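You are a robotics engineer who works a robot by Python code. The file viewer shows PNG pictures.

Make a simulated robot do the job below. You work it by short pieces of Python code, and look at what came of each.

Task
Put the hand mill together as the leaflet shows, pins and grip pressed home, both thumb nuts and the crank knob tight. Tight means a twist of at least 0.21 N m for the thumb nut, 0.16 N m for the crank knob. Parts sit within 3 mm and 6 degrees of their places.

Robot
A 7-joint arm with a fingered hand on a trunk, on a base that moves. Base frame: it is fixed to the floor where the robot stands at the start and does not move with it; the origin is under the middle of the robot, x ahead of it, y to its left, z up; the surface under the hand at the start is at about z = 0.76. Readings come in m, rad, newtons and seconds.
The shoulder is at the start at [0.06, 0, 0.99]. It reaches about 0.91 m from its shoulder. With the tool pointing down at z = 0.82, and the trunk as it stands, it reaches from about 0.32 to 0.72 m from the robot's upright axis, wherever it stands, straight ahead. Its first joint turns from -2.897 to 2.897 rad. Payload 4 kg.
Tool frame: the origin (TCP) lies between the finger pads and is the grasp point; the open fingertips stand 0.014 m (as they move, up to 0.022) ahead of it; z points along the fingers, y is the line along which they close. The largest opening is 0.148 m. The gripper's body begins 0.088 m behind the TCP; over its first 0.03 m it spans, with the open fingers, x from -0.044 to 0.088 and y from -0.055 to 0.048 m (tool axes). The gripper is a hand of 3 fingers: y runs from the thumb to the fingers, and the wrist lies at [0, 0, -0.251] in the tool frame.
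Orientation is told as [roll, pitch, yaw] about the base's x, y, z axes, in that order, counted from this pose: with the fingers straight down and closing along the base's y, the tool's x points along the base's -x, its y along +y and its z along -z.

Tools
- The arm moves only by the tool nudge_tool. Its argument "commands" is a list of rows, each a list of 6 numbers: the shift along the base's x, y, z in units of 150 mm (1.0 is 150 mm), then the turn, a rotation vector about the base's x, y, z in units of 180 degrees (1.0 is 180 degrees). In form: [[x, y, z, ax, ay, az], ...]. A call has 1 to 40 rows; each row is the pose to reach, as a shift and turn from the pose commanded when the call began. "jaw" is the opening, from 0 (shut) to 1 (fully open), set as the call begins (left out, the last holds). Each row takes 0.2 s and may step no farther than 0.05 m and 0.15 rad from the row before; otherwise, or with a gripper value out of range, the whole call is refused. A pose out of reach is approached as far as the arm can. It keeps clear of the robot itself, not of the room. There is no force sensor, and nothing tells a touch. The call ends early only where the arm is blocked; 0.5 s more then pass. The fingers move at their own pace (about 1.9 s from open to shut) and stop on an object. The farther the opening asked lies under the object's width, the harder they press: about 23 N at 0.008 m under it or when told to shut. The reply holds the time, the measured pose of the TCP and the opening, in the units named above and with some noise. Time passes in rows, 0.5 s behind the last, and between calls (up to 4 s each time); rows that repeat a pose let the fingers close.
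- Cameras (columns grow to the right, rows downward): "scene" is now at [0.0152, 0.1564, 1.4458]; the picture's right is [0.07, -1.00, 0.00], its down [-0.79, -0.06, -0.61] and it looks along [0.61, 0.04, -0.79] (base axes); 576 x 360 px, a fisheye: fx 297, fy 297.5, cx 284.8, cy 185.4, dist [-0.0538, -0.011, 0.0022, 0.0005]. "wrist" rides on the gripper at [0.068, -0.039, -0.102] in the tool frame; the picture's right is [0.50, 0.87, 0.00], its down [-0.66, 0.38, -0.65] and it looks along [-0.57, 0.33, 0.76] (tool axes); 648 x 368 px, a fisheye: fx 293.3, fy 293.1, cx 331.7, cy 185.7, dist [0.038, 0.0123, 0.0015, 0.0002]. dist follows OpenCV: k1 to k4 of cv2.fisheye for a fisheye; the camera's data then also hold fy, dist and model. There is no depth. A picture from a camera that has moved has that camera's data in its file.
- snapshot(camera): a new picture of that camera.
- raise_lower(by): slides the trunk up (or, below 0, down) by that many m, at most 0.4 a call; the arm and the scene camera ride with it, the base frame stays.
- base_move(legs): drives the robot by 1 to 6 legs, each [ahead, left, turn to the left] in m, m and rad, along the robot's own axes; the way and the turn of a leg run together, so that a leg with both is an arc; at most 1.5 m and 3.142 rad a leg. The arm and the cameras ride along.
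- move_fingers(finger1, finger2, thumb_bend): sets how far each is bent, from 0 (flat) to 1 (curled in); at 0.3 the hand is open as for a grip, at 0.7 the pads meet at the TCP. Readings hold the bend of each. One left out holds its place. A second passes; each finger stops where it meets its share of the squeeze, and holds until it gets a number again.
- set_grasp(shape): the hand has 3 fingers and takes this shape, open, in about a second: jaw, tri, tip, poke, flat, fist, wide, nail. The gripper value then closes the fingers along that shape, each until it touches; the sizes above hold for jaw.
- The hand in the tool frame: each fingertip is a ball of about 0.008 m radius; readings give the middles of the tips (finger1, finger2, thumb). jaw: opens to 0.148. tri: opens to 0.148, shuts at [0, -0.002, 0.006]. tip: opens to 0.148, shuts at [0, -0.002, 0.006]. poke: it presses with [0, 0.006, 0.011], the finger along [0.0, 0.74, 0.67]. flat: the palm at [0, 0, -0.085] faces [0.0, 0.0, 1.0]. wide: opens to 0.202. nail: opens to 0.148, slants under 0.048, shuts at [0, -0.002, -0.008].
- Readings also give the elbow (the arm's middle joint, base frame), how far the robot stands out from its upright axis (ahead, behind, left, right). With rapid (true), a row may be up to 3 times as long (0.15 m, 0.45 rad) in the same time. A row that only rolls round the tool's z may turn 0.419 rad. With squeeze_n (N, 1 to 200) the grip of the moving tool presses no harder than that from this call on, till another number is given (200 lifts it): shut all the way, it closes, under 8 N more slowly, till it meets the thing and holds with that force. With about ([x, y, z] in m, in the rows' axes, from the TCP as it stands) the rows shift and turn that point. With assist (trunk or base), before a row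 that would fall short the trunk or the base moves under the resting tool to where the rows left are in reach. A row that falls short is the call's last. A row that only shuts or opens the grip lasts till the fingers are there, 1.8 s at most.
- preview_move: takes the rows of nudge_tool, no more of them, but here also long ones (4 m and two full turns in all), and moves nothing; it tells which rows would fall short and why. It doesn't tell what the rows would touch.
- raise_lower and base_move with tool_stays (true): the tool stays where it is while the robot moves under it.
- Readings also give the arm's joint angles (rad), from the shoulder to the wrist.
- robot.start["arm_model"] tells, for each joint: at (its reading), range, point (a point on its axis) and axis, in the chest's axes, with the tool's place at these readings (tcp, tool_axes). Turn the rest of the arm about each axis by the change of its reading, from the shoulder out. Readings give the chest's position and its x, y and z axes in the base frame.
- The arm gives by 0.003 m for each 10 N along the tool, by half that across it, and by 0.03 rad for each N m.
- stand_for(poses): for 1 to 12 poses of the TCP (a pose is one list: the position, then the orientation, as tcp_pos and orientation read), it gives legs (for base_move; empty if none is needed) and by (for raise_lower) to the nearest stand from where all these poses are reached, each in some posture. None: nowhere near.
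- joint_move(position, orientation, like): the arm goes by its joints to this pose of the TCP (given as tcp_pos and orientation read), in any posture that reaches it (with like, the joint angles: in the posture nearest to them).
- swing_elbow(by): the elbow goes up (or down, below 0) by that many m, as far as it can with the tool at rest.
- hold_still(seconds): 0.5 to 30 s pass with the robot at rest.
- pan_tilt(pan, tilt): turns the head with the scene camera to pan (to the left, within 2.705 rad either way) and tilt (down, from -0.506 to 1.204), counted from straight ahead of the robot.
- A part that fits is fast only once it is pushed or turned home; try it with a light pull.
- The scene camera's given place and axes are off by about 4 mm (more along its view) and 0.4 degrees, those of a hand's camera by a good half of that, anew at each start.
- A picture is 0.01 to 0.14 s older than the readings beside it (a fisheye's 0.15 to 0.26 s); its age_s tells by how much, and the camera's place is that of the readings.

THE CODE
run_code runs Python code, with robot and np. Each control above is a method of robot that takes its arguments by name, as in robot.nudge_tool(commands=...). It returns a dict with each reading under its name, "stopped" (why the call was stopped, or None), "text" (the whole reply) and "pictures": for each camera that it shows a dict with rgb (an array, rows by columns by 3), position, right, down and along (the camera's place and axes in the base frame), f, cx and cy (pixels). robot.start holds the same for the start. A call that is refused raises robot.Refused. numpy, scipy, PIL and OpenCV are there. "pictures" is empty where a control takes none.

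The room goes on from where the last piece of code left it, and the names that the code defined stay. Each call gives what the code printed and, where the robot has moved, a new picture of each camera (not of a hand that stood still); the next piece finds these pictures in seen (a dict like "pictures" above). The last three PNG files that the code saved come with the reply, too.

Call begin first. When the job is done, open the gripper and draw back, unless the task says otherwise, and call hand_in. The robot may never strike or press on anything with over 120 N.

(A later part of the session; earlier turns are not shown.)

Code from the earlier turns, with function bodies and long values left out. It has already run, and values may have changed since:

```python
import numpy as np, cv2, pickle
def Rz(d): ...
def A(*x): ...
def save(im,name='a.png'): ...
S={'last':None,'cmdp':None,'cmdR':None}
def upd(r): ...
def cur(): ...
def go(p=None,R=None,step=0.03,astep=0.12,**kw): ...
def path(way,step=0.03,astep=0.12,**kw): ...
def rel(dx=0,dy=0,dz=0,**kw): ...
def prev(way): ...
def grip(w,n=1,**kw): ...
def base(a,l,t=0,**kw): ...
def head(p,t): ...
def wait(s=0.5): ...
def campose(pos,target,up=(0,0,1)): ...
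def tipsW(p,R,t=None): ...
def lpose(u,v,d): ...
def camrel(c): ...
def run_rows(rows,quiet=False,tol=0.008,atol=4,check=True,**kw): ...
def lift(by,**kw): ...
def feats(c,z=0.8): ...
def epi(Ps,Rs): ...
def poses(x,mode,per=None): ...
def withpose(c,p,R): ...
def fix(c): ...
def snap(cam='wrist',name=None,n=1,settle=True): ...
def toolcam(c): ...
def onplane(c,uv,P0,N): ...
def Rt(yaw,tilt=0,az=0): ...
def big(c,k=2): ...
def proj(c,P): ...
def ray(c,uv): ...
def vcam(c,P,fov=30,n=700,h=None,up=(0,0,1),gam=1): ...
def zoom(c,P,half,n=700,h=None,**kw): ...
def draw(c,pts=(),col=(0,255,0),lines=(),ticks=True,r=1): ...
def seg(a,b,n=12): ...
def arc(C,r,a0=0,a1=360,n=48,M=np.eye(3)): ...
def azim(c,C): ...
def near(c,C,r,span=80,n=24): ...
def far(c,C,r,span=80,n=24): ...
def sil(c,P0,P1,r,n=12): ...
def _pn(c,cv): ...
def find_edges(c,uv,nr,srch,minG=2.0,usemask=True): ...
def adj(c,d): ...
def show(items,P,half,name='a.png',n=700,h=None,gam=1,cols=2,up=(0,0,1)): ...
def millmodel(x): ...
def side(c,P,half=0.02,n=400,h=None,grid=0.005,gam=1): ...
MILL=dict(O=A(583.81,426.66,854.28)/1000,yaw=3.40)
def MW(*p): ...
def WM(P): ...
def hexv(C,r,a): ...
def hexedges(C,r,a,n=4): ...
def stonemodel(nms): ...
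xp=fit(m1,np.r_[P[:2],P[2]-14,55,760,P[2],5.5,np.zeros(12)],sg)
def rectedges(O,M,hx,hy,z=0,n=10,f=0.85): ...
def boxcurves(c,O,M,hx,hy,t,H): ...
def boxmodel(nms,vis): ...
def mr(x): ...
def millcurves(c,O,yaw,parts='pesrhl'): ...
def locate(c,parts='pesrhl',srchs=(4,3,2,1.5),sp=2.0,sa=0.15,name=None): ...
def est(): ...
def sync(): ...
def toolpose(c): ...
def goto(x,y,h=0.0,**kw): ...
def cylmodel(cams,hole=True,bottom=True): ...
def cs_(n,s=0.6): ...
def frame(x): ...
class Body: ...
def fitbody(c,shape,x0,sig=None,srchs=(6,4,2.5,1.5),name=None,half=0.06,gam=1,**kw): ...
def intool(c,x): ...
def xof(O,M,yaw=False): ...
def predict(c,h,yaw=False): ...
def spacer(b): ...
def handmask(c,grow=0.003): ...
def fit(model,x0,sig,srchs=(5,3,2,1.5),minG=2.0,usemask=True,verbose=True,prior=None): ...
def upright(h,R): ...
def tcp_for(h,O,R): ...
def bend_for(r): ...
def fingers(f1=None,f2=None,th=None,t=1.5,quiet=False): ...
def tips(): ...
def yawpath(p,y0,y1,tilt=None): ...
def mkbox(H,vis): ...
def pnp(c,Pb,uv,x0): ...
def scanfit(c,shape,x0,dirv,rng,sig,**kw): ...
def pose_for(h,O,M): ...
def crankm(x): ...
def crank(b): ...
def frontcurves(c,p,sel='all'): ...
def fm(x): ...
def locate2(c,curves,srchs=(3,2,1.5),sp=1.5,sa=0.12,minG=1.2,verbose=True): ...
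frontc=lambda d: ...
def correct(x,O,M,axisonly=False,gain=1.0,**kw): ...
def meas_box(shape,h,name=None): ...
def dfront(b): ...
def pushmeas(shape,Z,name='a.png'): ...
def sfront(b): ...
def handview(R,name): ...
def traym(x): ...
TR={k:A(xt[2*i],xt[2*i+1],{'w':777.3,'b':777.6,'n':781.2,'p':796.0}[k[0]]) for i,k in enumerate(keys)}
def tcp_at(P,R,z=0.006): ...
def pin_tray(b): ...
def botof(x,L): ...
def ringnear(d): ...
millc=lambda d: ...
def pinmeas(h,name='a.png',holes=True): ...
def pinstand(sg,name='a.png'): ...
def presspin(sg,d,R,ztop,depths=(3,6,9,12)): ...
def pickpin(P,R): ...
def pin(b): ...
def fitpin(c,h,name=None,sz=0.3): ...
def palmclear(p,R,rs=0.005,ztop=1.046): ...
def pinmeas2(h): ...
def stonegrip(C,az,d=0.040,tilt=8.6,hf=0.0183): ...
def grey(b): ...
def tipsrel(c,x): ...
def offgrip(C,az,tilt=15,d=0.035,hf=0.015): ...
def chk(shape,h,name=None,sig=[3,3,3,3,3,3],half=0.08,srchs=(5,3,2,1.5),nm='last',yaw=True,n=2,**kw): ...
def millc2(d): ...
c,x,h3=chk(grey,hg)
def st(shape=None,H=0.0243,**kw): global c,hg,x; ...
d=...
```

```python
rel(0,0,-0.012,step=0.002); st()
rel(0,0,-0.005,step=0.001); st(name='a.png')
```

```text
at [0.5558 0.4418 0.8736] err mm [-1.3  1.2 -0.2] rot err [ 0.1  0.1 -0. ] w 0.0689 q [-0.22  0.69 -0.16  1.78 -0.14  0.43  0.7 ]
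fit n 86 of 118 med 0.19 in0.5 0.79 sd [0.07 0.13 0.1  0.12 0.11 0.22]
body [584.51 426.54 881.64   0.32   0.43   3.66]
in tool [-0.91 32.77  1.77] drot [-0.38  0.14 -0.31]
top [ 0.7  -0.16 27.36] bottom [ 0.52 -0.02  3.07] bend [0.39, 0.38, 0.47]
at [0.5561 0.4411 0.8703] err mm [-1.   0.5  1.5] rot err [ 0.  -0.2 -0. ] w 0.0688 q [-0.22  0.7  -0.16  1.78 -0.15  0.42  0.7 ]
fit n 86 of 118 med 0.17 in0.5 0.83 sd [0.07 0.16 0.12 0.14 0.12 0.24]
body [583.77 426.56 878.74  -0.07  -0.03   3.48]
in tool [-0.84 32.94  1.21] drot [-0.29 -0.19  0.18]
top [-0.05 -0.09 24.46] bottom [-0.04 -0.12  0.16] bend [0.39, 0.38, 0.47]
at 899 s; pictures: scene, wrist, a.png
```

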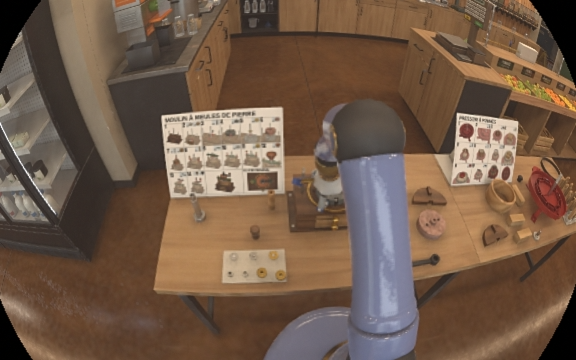

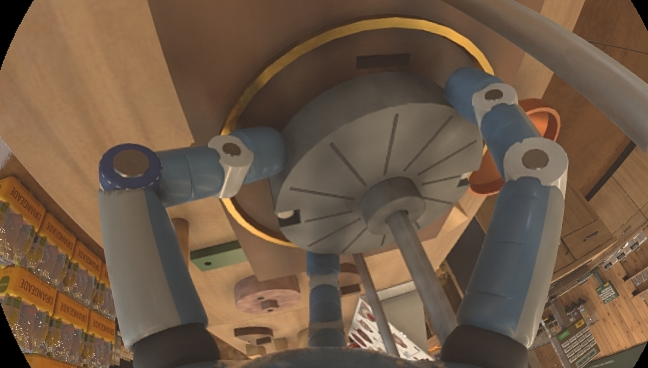

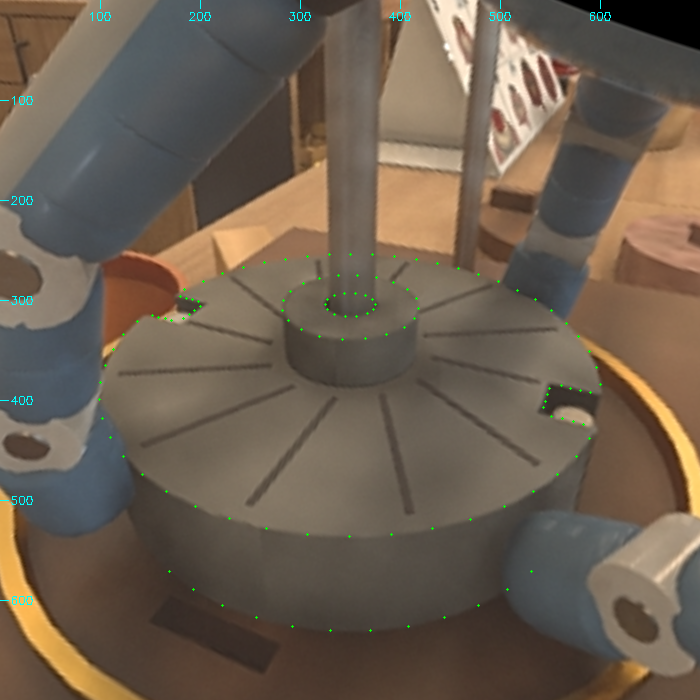

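```python
fingers(0.32,0.32,None,1.5)
rel(-0.002,0.001,0.0,step=0.002)
rel(0,0,0.03,step=0.006)
c=snap('wrist','g_seated',n=2)
x=fitbody(c,grey,x,[2,2,2,1,1,2],(3,2,1.5),name='a.png',half=0.08); print(WM(x[:3]/1000))
```

```text
bend [0.33, 0.33, 0.46] r [77.3 76.6 29.5] z [ 7.4  5.8 -7.6] w 0.0794
at [0.5537 0.4424 0.8691] err mm [-1.4  0.8  0.3] rot err [ 0.1 -0.4  0.2] w 0.0792 q [-0.22  0.7  -0.16  1.79 -0.15  0.4   0.71]
at [0.5552 0.4417 0.9003] err mm [0.1 0.1 1.5] rot err [0.  0.1 0.2] w 0.0812 q [-0.22  0.64 -0.16  1.78 -0.14  0.48  0.69]
fit n 98 of 118 med 0.15 in0.5 0.86 sd [0.08 0.1  0.11 0.13 0.13 0.2 ]
body [584.66 426.2  879.21  -0.01   0.06   3.6 ]
[ 0.8171 -0.5085 24.9341]
at 905 s; pictures: scene, wrist, a.png
```

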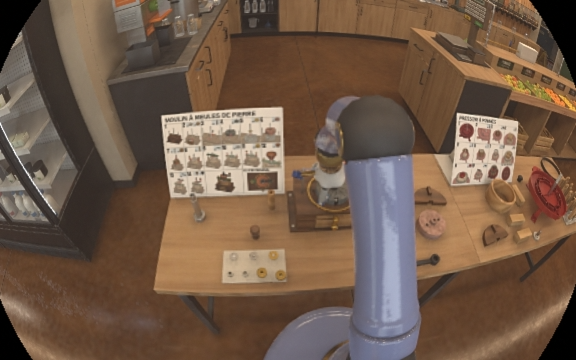

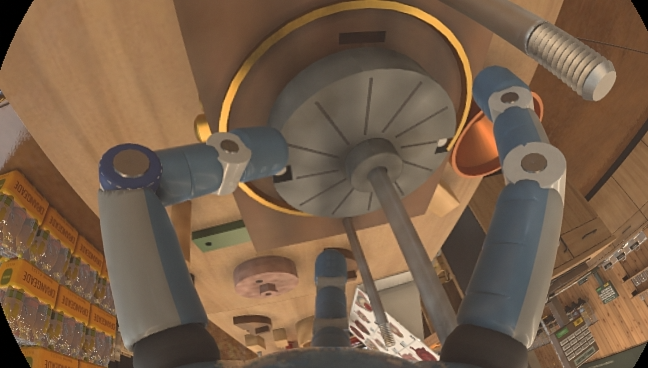

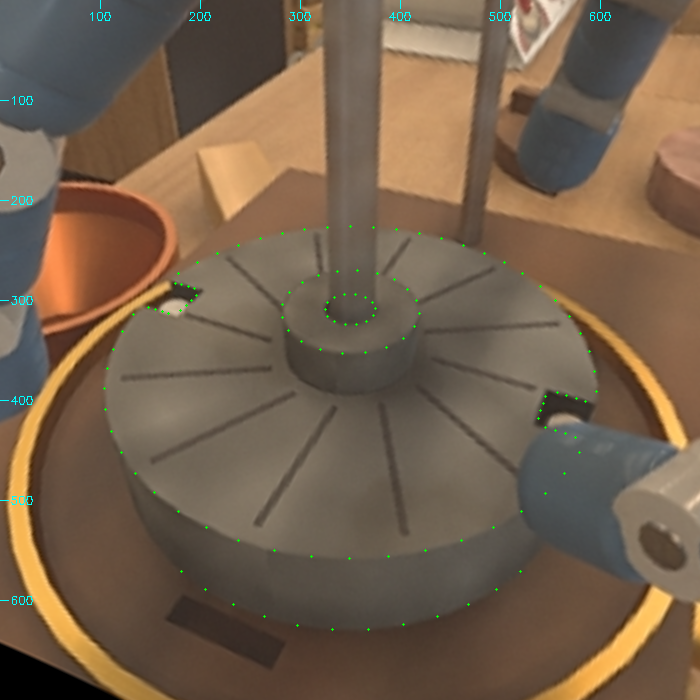

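```python
rel(-0.002,0.001,0.05,step=0.01)
p=S['cmdp'].copy(); p[2]=1.075
go(p,step=0.025)
print(TR)
go(A(0.43,0.56,1.05),Rt(243.4))
upd(robot.set_grasp(shape='tri')); 
grip(0.05,squeeze_n=10)
go(A(0.401,0.6116,0.83),Rt(243.4))
c=snap('wrist','bw0',n=2); tips()
```

```text
at [0.553 0.444 0.95 ] err mm [-0.1  1.4  1.2] rot err [0.  0.1 0.2] w 0.0812 q [-0.22  0.54 -0.16  1.76 -0.14  0.6   0.67]
at [0.5529 0.4426 1.0771] err mm [-0.2  0.   2.1] rot err [0.  0.1 0.2] w 0.0812 q [-0.21  0.38 -0.15  1.59 -0.12  0.93  0.61]
{'washA': array([393.9675, 730.9712, 777.3   ]), 'washB': array([397.7864, 671.3288, 777.3   ]), 'brass': array([401.0288, 611.5747, 777.6   ]), 'nutA': array([341.8059, 643.5555, 781.2   ]), 'nutB': array([334.731 , 589.2813, 781.2   ]), 'pinA': array([337.4472, 737.3974, 796.    ]), 'pinB': array([340.1913, 692.538 , 796.    ])}
at [0.4282 0.559  1.0518] err mm [-1.8 -1.   1.8] rot err [-0.1  0.  -0.1] w 0.0812 q [-0.34  0.27 -0.04  1.78  0.01  1.09  0.76]
at [0.428  0.5597 1.052 ] err mm [-2.  -0.3  2. ] rot err [-0.1  0.  -0.1] w 0.0494 q [-0.34  0.27 -0.04  1.78  0.01  1.09  0.76]
at [0.3996 0.6122 0.8293] err mm [-1.4  0.6 -0.7] rot err [-0.1  0.1 -0.1] w 0.0503 q [-0.46  0.66 -0.02  1.98  0.02  0.5   0.9 ]
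bend [0.57, 0.56, 0.56] r [32.1 33.3 33.1] z [5.8 5.8 6.3] w 0.0503
at 915 s; pictures: scene, wrist
```

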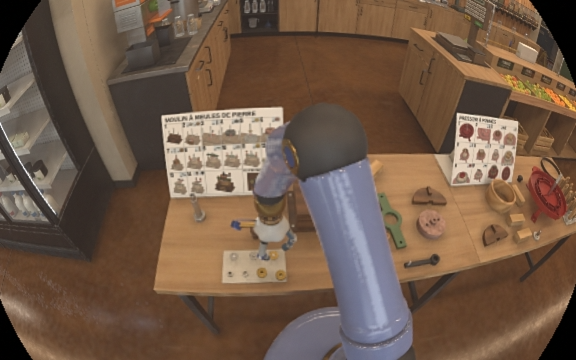

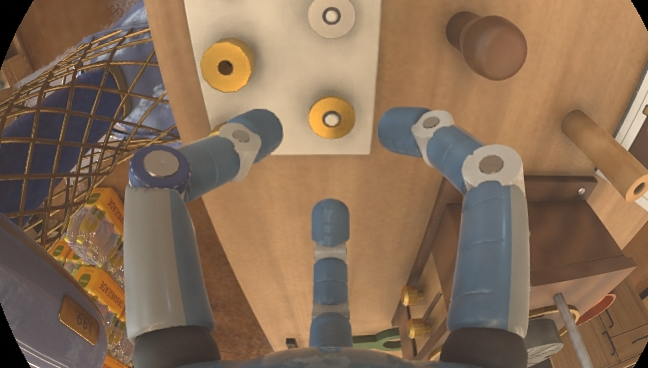

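```python
def bwash(b): return [b.circ(0,13.9,24),b.circ(0,5.6,12)]
xw=fitbody(c,bwash,[401,611.6,777.6,0,0],[3,3,0.3,0.1,0.1],(4,2.5,1.5),name='a.png',half=0.025)
go(A(xw[0]/1000,xw[1]/1000,0.80),step=0.015)
c=snap('wrist','bw1',n=3)
xw=fitbody(c,bwash,xw,[3,3,0.3,0.1,0.1],(4,2.5,1.5))
save([draw(zoom(c,xw[:3]/1000,0.025,700),bwash(Body(c,*frame(xw)))),side(c,xw[:3]/1000,0.025,700)],'b.png')
print(toolpose(c)[0])
```

```text
fit n 36 of 36 med 0.16 in0.5 0.75 sd [0.08 0.16 0.28 0.1  0.1 ]
body [400.27 611.59 777.47   0.01   0.01]
at [0.4    0.6132 0.7996] err mm [-0.3  1.6 -0.4] rot err [-0.1  0.  -0.1] w 0.0503 q [-0.46  0.74 -0.01  1.98  0.02  0.43  0.89]
fit n 36 of 36 med 0.25 in0.5 0.72 sd [0.07 0.18 0.27 0.1  0.1 ]
body [401.04 612.27 777.31   0.01   0.01]
[0.4001 0.6136 0.7997]
at 917 s; pictures: scene, wrist, a.png, b.png
```

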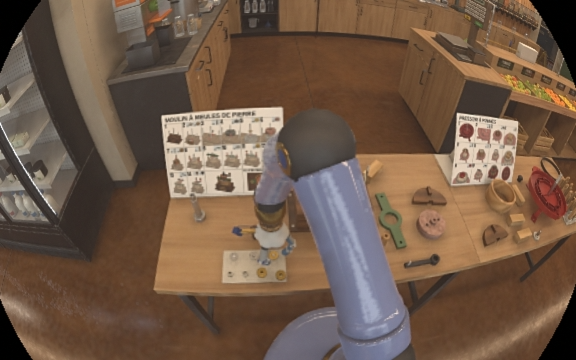

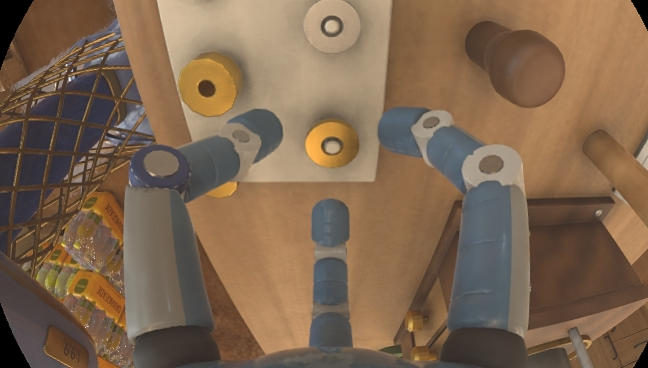

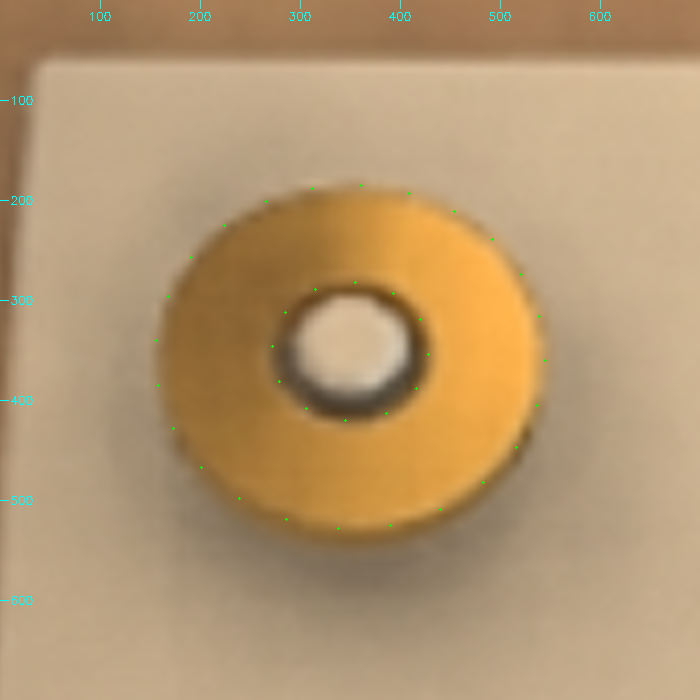

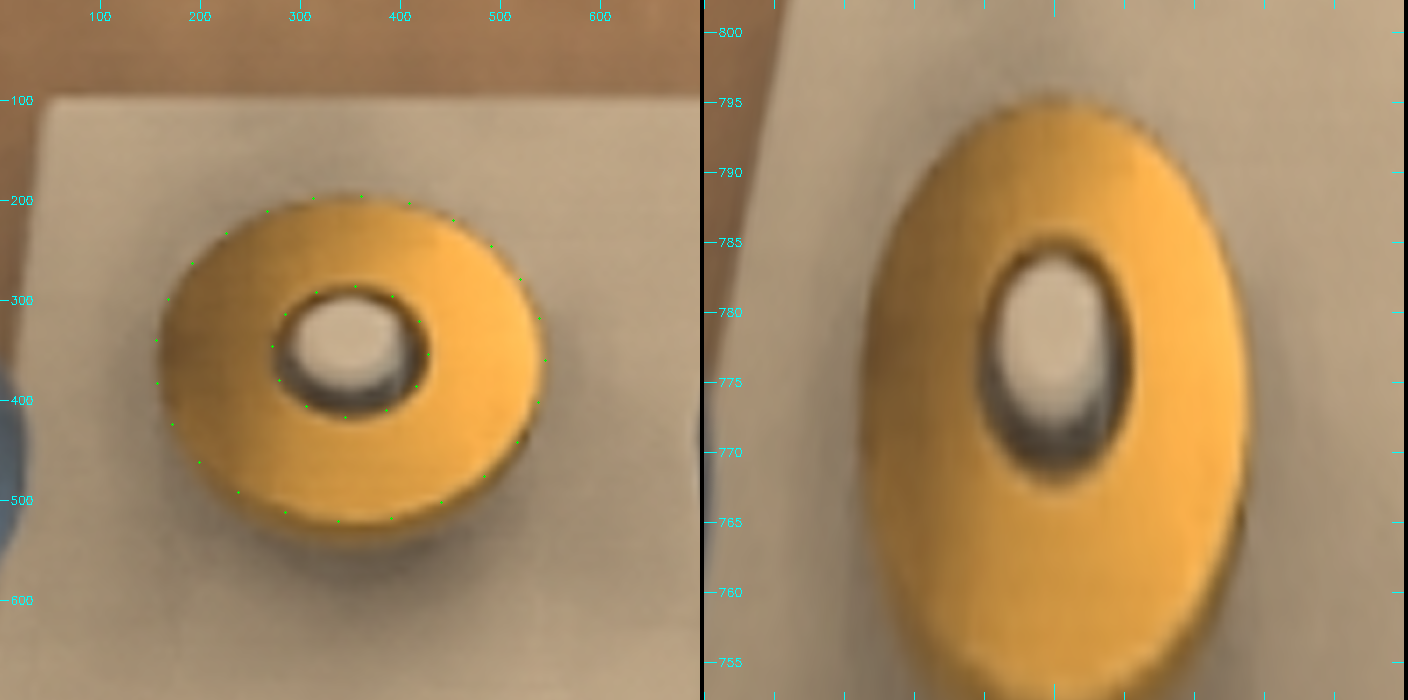

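```python
GC=A(-0.6,2.0,6.0)/1000
def servo_grasp(P,c,gc=GC,step=0.005):
    "shift the hand so that the grasp centre comes to P (P in camera c's world)"
    p,R=toolpose(c); d=np.array(P)-(p+R@gc); print('shift',np.round(d*1000,2)); return go(S['cmdp']+d,step=step)
servo_grasp(A(xw[0],xw[1],775.9)/1000,c)
c=snap('wrist','bw2',n=3)
xw=fitbody(c,bwash,xw,[3,3,0.3,0.1,0.1],(4,2.5,1.5),name='a.png',half=0.04)
print(intool(c,xw)[0]*1000, toolpose(c)[0])
```

```text
shift [ -0.53   0.11 -17.8 ]
at [0.3987 0.6126 0.7831] err mm [-1.   0.9  0.9] rot err [-0.1  0.  -0.1] w 0.0503 q [-0.46  0.78 -0.01  1.97  0.03  0.39  0.89]
fit n 35 of 36 med 0.28 in0.5 0.74 sd [0.07 0.2  0.24 0.1  0.1 ]
body [400.29 611.25 777.17   0.01   0.  ]
[-0.996   2.9699  5.9957] [0.3981 0.6135 0.7832]
at 918 s; pictures: scene, wrist, a.png
```

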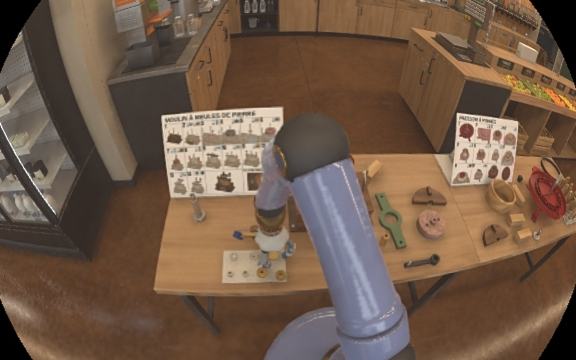

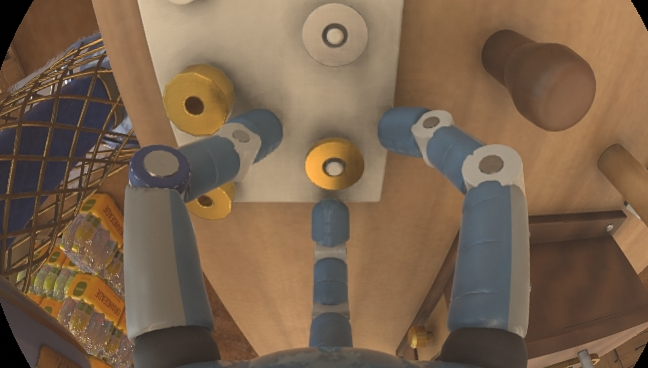

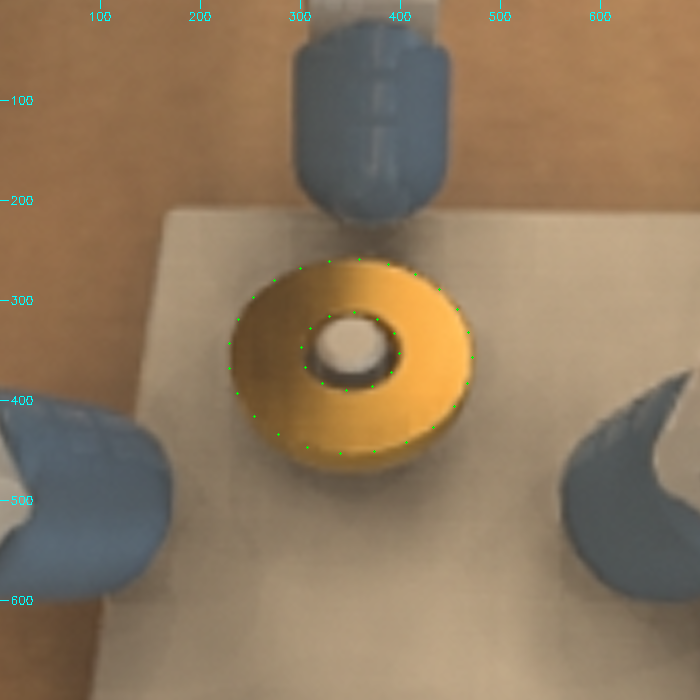

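```python
servo_grasp(A(xw[0],xw[1],775.8)/1000,c)
grip(0.034); tips()
grip(0.0,n=3,squeeze_n=8); wait(1); tips()
c=snap('wrist','bw3',n=3)
xw=fitbody(c,bwash,xw,[2,2,2,4,4],(3,2,1.5),name='a.png',half=0.04)
print(intool(c,xw)[0]*1000, toolpose(c)[0])
```

```text
shift [ 0.69 -0.79 -1.37]
at [0.3992 0.6123 0.7812] err mm [-1.2  1.4  0.4] rot err [-0.1  0.  -0.1] w 0.0503 q [-0.46  0.78 -0.01  1.96  0.02  0.39  0.89]
at [0.3993 0.6121 0.7813] err mm [-1.1  1.2  0.5] rot err [-0.1  0.  -0.1] w 0.0332 q [-0.46  0.78 -0.01  1.96  0.02  0.39  0.89]
bend [0.63, 0.63, 0.61] r [20.9 21.6 22.7] z [5.1 5.2 4.6] w 0.0332
at [0.3991 0.6123 0.7813] err mm [-1.3  1.4  0.5] rot err [-0.1  0.  -0.1] w 0.0235 q [-0.46  0.78 -0.01  1.96  0.02  0.39  0.89]
bend [0.64, 0.64, 0.64] r [19.1 18.7 19.2] z [6.1 5.8 4.8] w 0.0234
fit n 20 of 36 med 0.16 in0.5 0.90 sd [0.1  0.87 1.13 1.34 0.99]
body [399.67 612.69 776.88   0.58  -1.42]
[0.3382 0.4801 4.1673] [0.3991 0.6126 0.781 ]
at 923 s; pictures: scene, wrist, a.png
```

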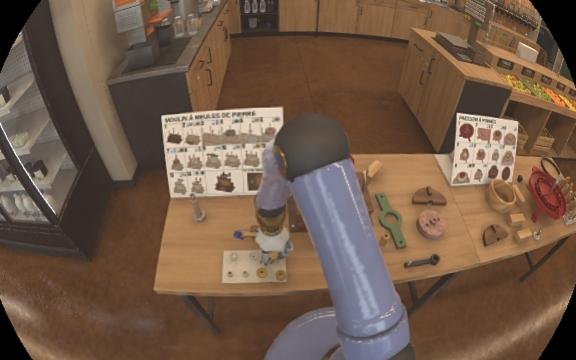

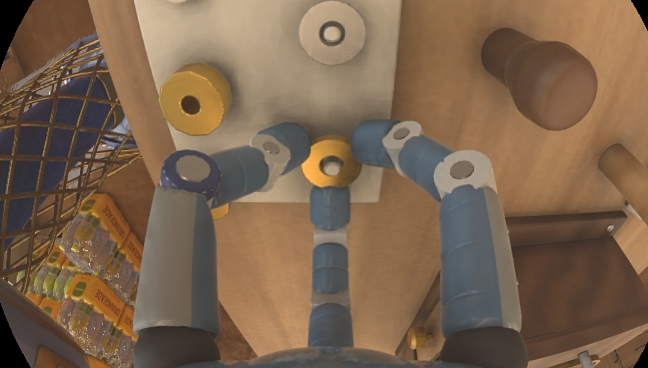

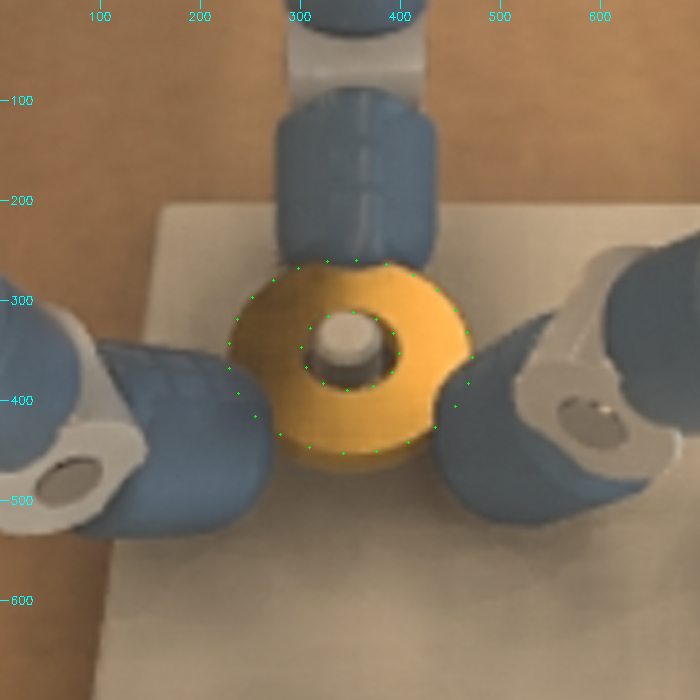

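```python
rel(0,0,0.012,step=0.003)
rel(0,0,0.02,step=0.008)
hw=intool(c,xw)
c,xw,hw=chk(bwash,hw,name='a.png',sig=[2,2,2,5,5],half=0.03,srchs=(4,2.5,1.5),yaw=False,n=3); tips()
```

```text
at [0.4007 0.6109 0.7938] err mm [ 0.3 -0.   1. ] rot err [-0.1  0.  -0.1] w 0.0236 q [-0.46  0.75 -0.01  1.97  0.02  0.42  0.89]
at [0.4009 0.6114 0.8138] err mm [0.5 0.5 1. ] rot err [ 0.1 -0.  -0.1] w 0.0237 q [-0.46  0.7  -0.02  1.98  0.02  0.46  0.89]
fit n 20 of 36 med 0.21 in0.5 0.80 sd [0.11 0.9  1.16 1.45 1.12]
body [401.58 611.44 809.75  -0.01  -1.1 ]
in tool [-0.15  1.02  4.52] drot [ 0.02 -0.65 -0.02]
bend [0.64, 0.64, 0.63] r [19.1 19.3 18.2] z [6.1 5.1 5.2] w 0.0246
at 926 s; pictures: scene, wrist, a.png
```

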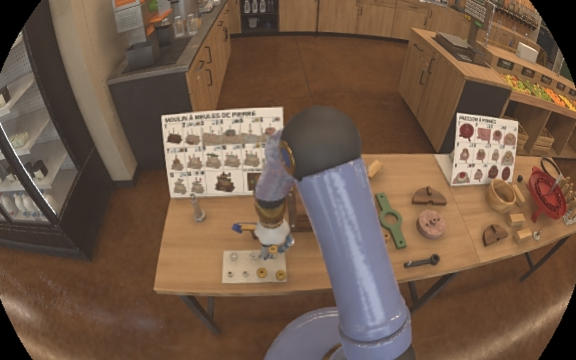

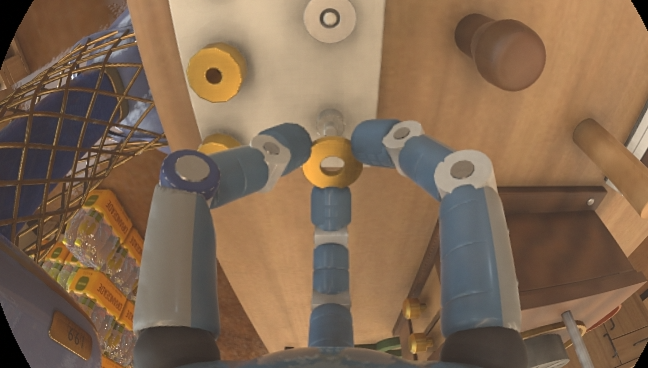

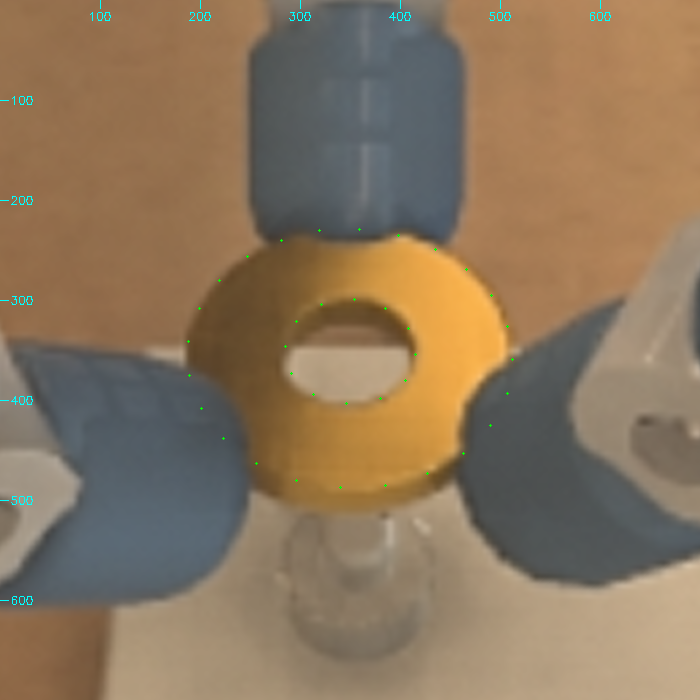

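```python
hw=(A(0.0,0.7,4.2)/1000,hw[1])
R=Rt(243.4)
p1=tcp_for(hw,MW(0,0,191+3+8),R)
path([(A(0.42,0.58,0.95),R),(A(0.46,0.53,p1[2]+0.01),R),(p1+A(0,0,0.01),R),(p1,R,0.005)])
def spin(b): return b.sil(-60,-19,4.83,14)+b.sil(-13,-2,3.9,6)+[b.far(0,3.0,80,8)]
c,xw,h_=chk(bwash,hw,sig=[2,2,0.3,5,5],half=0.03,srchs=(4,2.5,1.5),yaw=False,n=3)
x0=np.r_[MW(0,0,191)*1000,0,0]
save(draw(zoom(c,MW(0,0,185),0.035,900),spin(Body(c,*frame(x0)))+bwash(Body(c,*frame(xw)))),'a.png')
```

```text
at [0.5842 0.4273 1.0609] err mm [1.  0.3 0.4] rot err [ 0.   0.1 -0.1] w 0.0238 q [-0.05  0.68 -0.1   1.1   0.07  1.36  0.42]
fit n 20 of 36 med 0.21 in0.5 0.95 sd [0.08 0.24 0.29 0.74 0.96]
body [ 584.83  428.01 1056.54    1.08   -1.55]
in tool [0.23 0.84 4.17] drot [0.09 1.17 0.01]
at 930 s; pictures: scene, wrist, a.png
```

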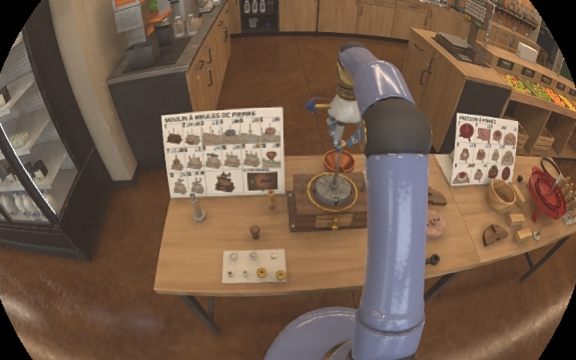

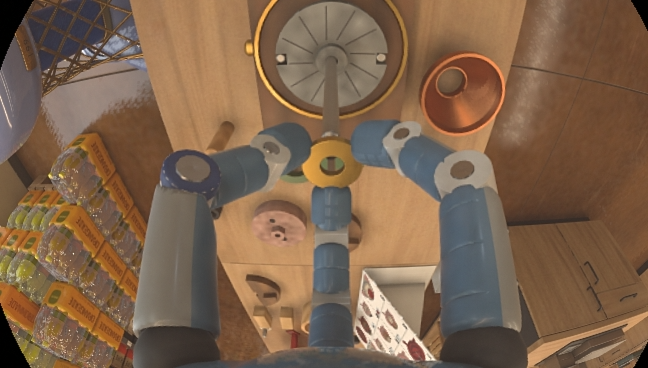

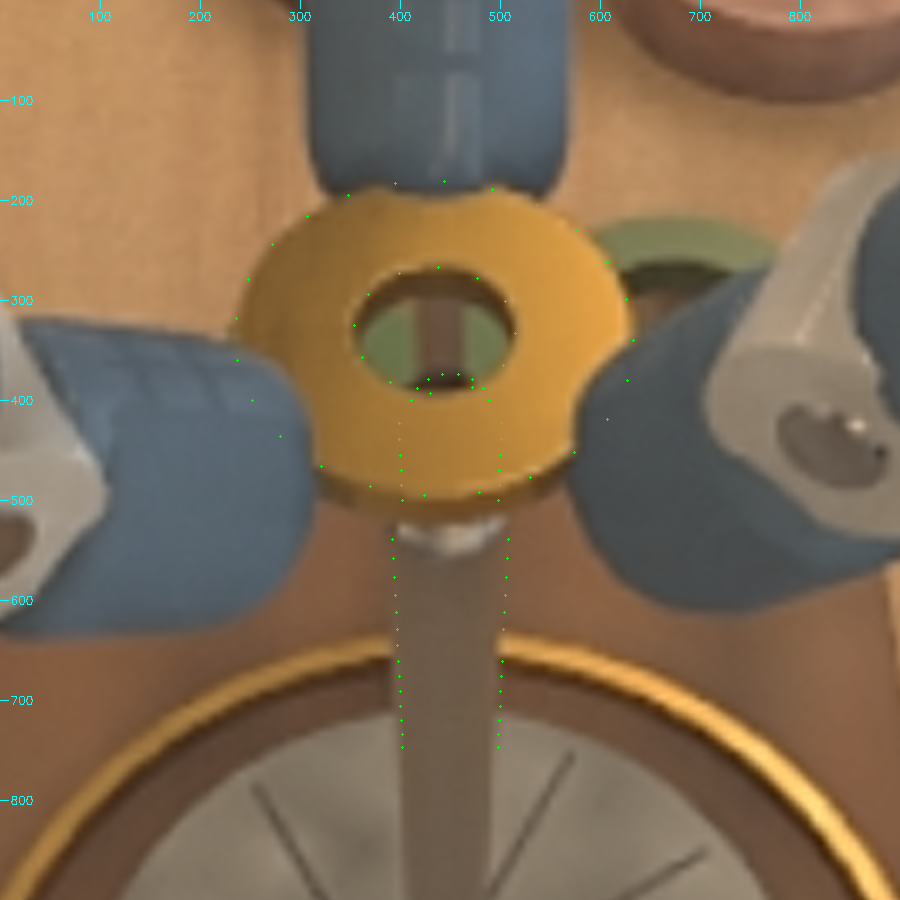

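```python
def millc3(d):
    b=Body(d,MILL['O'],Rz(MILL['yaw']))
    return [b.far(5.33,79.57,100,30)]+b.sil(60,168,4.83,20)+[b.circ(24.3,54.7,30)]
d=locate2(c,millc3); xw2=fitbody(d,bwash,xw,[2,2,0.3,5,5],(2.5,1.5))
e=MW(0,0,0)[:2]*1000-(xw[:2]+xw2[:2])/2; print(e)
rel(e[0]/1000,e[1]/1000,-0.005,step=0.003)
c,xw,h_=chk(bwash,hw,sig=[2,2,0.3,5,5],half=0.03,srchs=(4,2.5,1.5),yaw=False,n=3)
d=locate2(c,millc3); xw2=fitbody(d,bwash,xw,[2,2,0.3,5,5],(2.5,1.5)); print(WM(xw[:3]/1000),WM(xw2[:3]/1000))
save(draw(zoom(d,MW(0,0,188),0.025,900),spin(Body(d,*frame(x0)))+bwash(Body(d,*frame(xw2)))),'a.png')
```

```text
fit n 95 of 100 med 0.19 in0.5 0.91 sd [0.31 0.55 0.43 0.1  0.05 0.18]
camera correction [-0.43  0.49 -0.36 -0.01  0.04 -0.01]
fit n 20 of 36 med 0.19 in0.5 0.95 sd [0.08 0.24 0.29 0.73 0.93]
body [ 584.3   428.75 1056.55    1.46   -1.54]
[-0.7545 -1.7195]
at [0.5833 0.4261 1.0557] err mm [0.9 0.8 0.2] rot err [-0.1  0.  -0.1] w 0.0238 q [-0.05  0.68 -0.1   1.12  0.07  1.34  0.42]
fit n 20 of 36 med 0.19 in0.5 0.90 sd [0.08 0.24 0.29 0.76 0.98]
body [ 583.36  426.17 1051.39    0.6    -1.31]
in tool [0.26 0.82 4.19] drot [0.1  0.65 0.02]
fit n 95 of 100 med 0.24 in0.5 0.89 sd [0.31 0.53 0.41 0.1  0.05 0.18]
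camera correction [-0.29  0.59  0.25 -0.02 -0.   -0.  ]
fit n 20 of 36 med 0.19 in0.5 0.90 sd [0.08 0.24 0.29 0.77 0.99]
body [ 583.09  426.52 1051.42    0.35   -1.24]
[ -0.4778  -0.4601 197.1139] [ -0.729  -0.096 197.137]
at 931 s; pictures: scene, wrist, a.png
```

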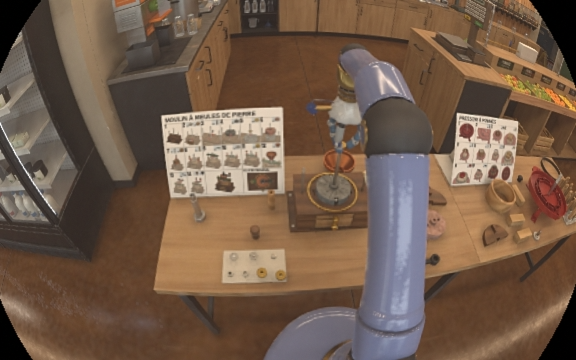

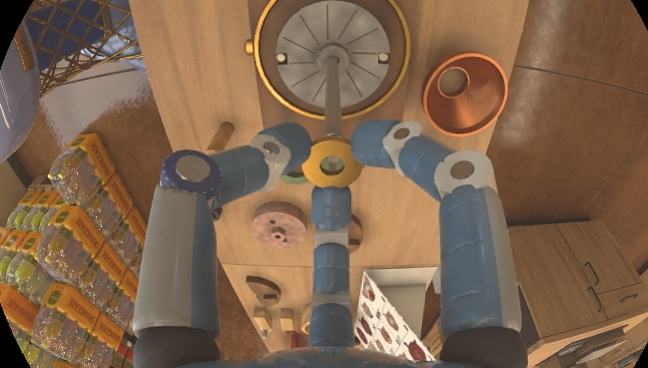

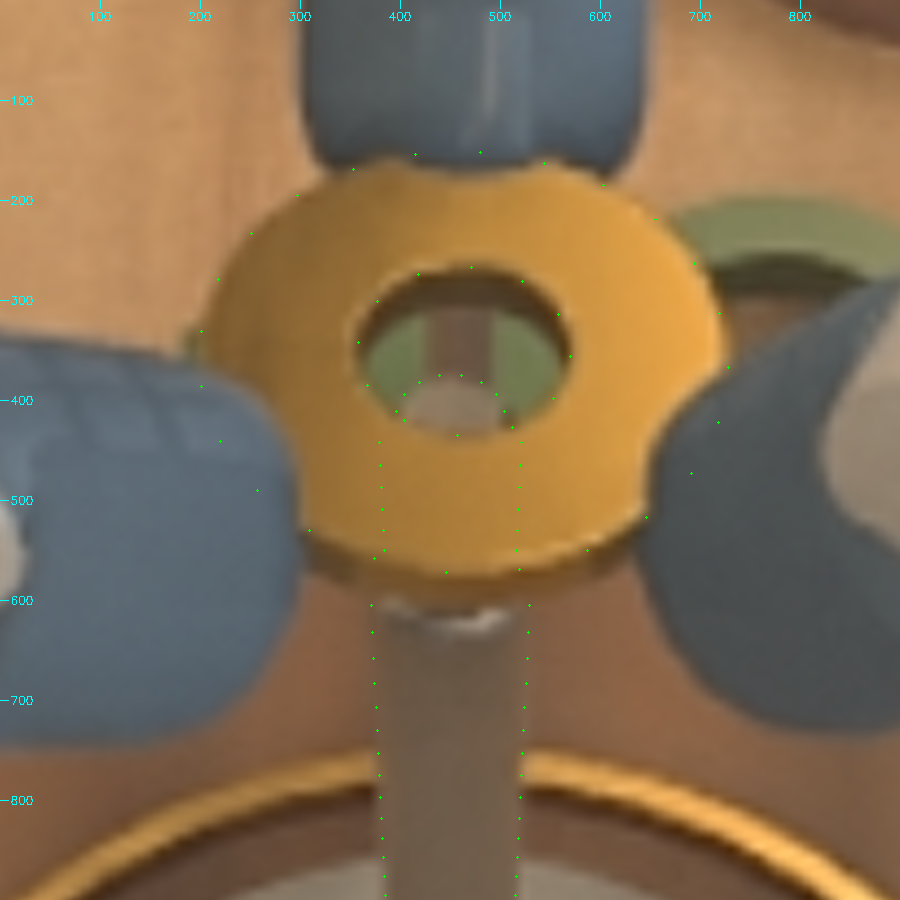

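```python
rel(0.0005,0.0001,-0.003,step=0.002); rel(0,0,-0.012,step=0.002)
c,xw,h_=chk(bwash,hw,sig=[2,2,0.3,5,5],half=0.03,srchs=(4,2.5,1.5),yaw=False,n=3)
d=locate2(c,millc3); xw2=fitbody(d,bwash,xw,[2,2,0.3,5,5],(2.5,1.5)); print(WM(xw[:3]/1000),WM(xw2[:3]/1000))
save(draw(zoom(d,MW(0,0,182),0.025,900),spin(Body(d,*frame(x0)))+bwash(Body(d,*frame(xw2)))),'a.png')
```

```text
at [0.583  0.4255 1.0525] err mm [0.1 0.1 0. ] rot err [-0.1  0.  -0.1] w 0.0238 q [-0.05  0.68 -0.1   1.12  0.07  1.34  0.42]
at [0.583  0.4255 1.0407] err mm [0.1 0.1 0.2] rot err [-0.1  0.  -0.1] w 0.0238 q [-0.05  0.69 -0.1   1.15  0.07  1.31  0.42]
fit n 20 of 36 med 0.16 in0.5 0.90 sd [0.08 0.24 0.29 0.76 0.94]
body [ 583.89  425.98 1036.96    0.95   -0.99]
in tool [0.15 0.86 4.16] drot [0.51 0.81 0.06]
fit n 96 of 100 med 0.25 in0.5 0.83 sd [0.3  0.5  0.39 0.1  0.04 0.18]
camera correction [ 0.01  1.3   0.54 -0.03  0.04  0.  ]
fit n 20 of 36 med 0.18 in0.5 0.85 sd [0.09 0.24 0.29 0.79 0.97]
body [ 583.84  426.8  1037.      0.35   -1.01]
[  0.0362  -0.6847 182.6791] [  0.0421   0.1354 182.7212]
at 934 s; pictures: scene, wrist, a.png
```

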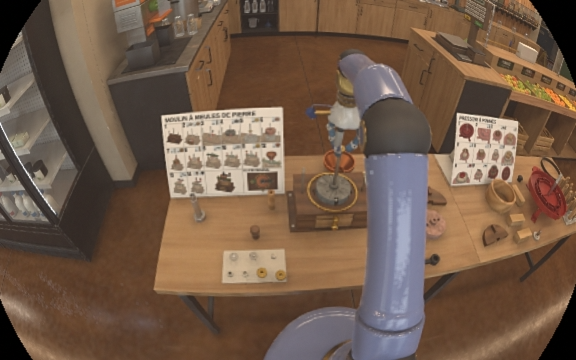

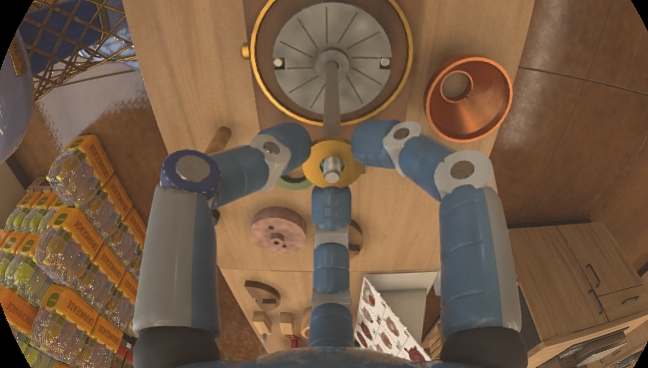

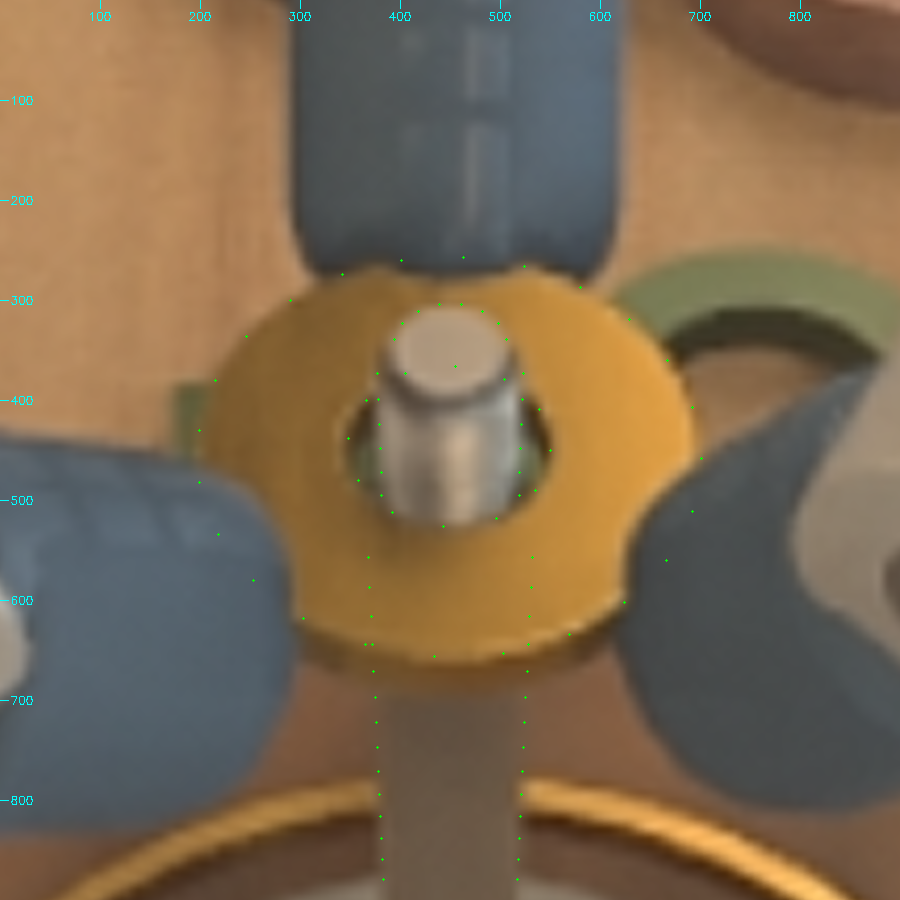

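```python
rel(0,0,-0.012,step=0.002)
c,xw,h_=chk(bwash,hw,sig=[2,2,2,5,5],half=0.03,srchs=(4,2.5,1.5),yaw=False,n=3,name='a.png'); print(WM(xw[:3]/1000))
```

```text
at [0.5827 0.4249 1.0295] err mm [-0.2 -0.5  1. ] rot err [-0.1  0.  -0.1] w 0.0238 q [-0.05  0.7  -0.1   1.17  0.07  1.27  0.42]
fit n 18 of 36 med 0.14 in0.5 1.00 sd [0.1  0.85 1.1  1.47 1.04]
body [ 583.64  425.87 1025.13    0.53   -0.57]
in tool [0.55 0.78 3.84] drot [0.7  0.25 0.03]
[ -0.2196  -0.7761 170.8452]
at 936 s; pictures: scene, wrist, a.png
```

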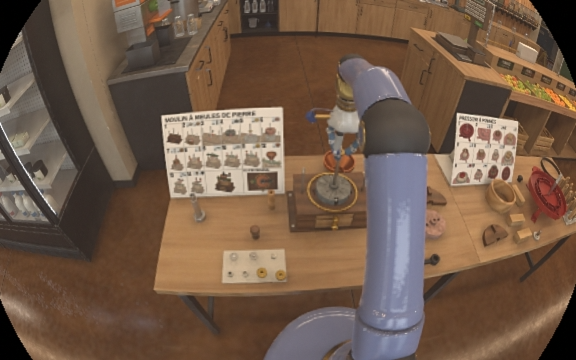

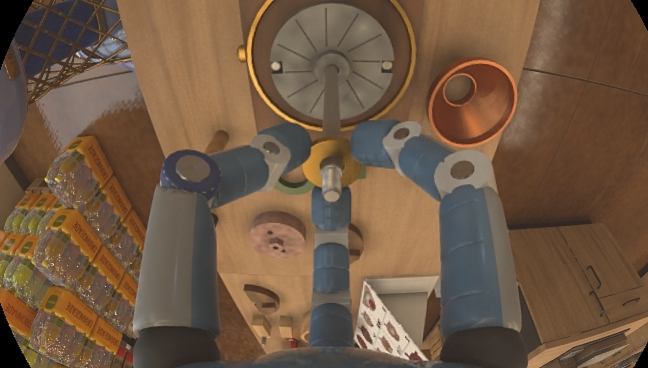

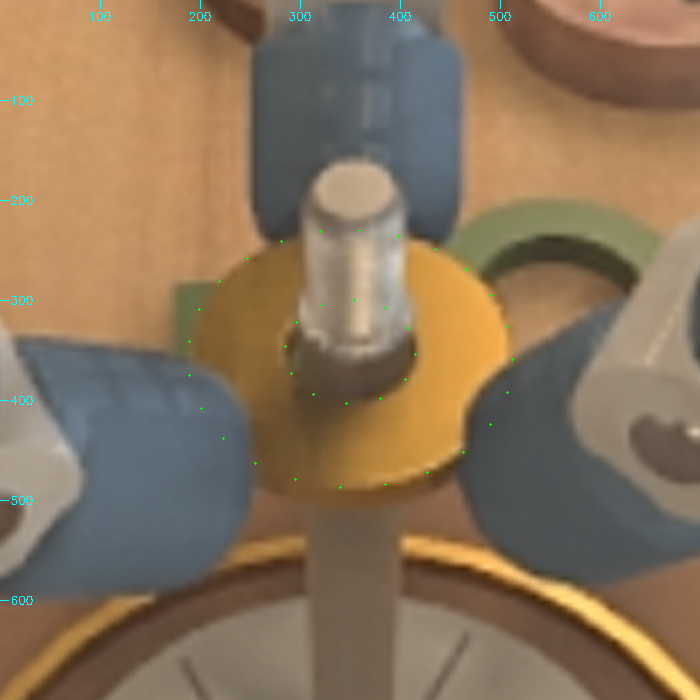

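```python
rel(0.0002,0.0003,0.9690-S['cmdp'][2],step=0.006)
c=snap('wrist','bw5',n=2)
grip(0.034); grip(0.045); wait(1)
c=snap('wrist','bw6',n=3)
xw=fitbody(c,lambda b:[b.circ(0,13.9,24)],np.r_[MW(0,0,39)*1000,0,0],[1,1,1,2,2],(2.5,1.5),name='a.png',half=0.035); print(WM(xw[:3]/1000))
```

```text
at [0.5808 0.4266 0.9692] err mm [-2.3  0.9  0.2] rot err [-0.1  0.  -0.1] w 0.0236 q [-0.05  0.75 -0.1   1.27  0.08  1.13  0.41]
at [0.5809 0.4267 0.9697] err mm [-2.2  1.   0.7] rot err [-0.1  0.  -0.1] w 0.033 q [-0.05  0.75 -0.1   1.27  0.08  1.13  0.41]
at [0.5809 0.4267 0.9697] err mm [-2.2  1.   0.7] rot err [-0.1  0.  -0.1] w 0.0443 q [-0.05  0.75 -0.1   1.27  0.08  1.13  0.41]
fit n 21 of 24 med 0.07 in0.5 1.00 sd [0.09 0.32 0.72 1.19 1.25]
body [583.6  426.01 893.56  -0.31  -0.48]
[-0.2447 -0.6338 39.2756]
at 943 s; pictures: scene, wrist, a.png
```

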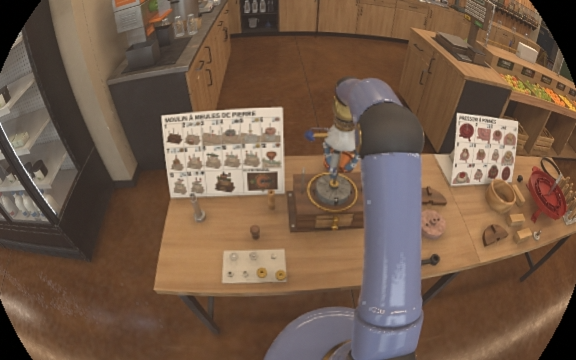

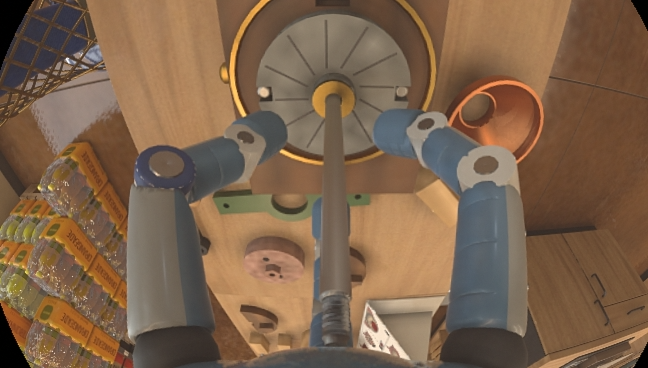

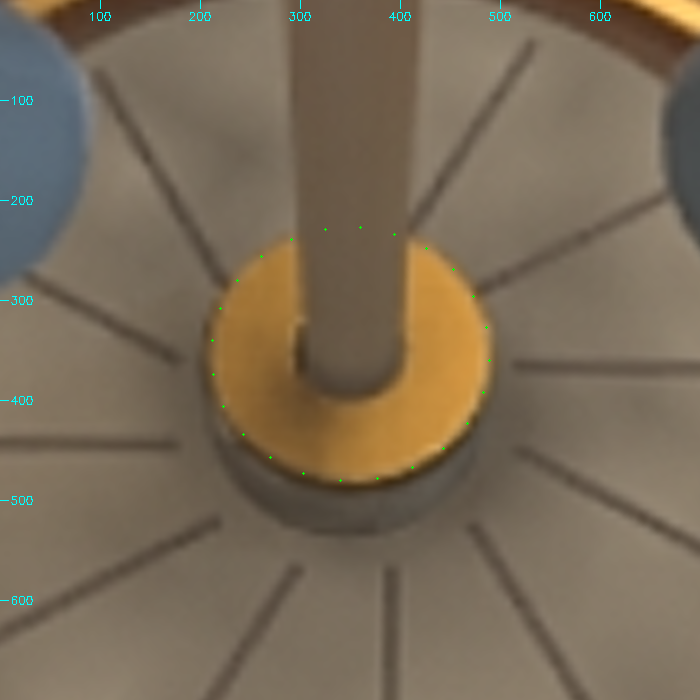

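```python
p=S['cmdp'].copy(); p[2]=1.085
go(p,step=0.02)
go(A(0.44,0.42,1.085))
goto(-0.04,0.27)
lift(-0.05)
print(xp); print(S['last']['chest position'])
pp,Rp=offgrip(A(0.5002,0.0619,0.7595),349.8,hf=0.017); print(pp)
prev([(A(0.46,0.10,1.0),Rp),(pp+A(0,0,0.1),Rp),(pp,Rp)])
```

```text
at [0.5825 0.425  1.0867] err mm [-0.6 -0.7  1.7] rot err [-0.1  0.  -0.1] w 0.0448 q [-0.05  0.67 -0.1   1.04  0.07  1.43  0.42]
at [0.4392 0.4202 1.0864] err mm [-0.8  0.2  1.4] rot err [ 0.1 -0.2 -0.1] w 0.0448 q [-0.08  0.21 -0.12  1.76  0.03  1.18  0.42]
t 947.3 tcp [0.4402, 0.2649, 1.0855] rpy [   0.     0.  -116.3] w 0.0448 bend [0.58, 0.58, 0.58] q [-0.08  0.21 -0.12  1.75  0.03  1.18  0.42] stop None
[-0.0432, 0.2733, 0.004]
t 949.0 tcp [0.4407, 0.2656, 1.0371] rpy [   0.     0.  -116.3] w 0.0448 bend [0.58, 0.58, 0.58] q [-0.08  0.21 -0.12  1.75  0.03  1.18  0.42] stop None
[500.1806  61.8702 788.7531  54.7301 758.7275 802.7262   5.5183  -0.005   -0.035   -0.2879  -0.0017   0.0148  -0.0015   0.0062   0.031    0.3088
   0.0053  -0.0015   0.0002]
[-0.0393, 0.2747, 1.0555]
[0.535  0.0556 0.7732]
every row is in reach
fingertips at the last pose, as now bent (base frame): [[0.514, 0.032, 0.771], [0.523, 0.083, 0.771], [0.563, 0.05, 0.759]]
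at 949 s; pictures: scene, wrist
```

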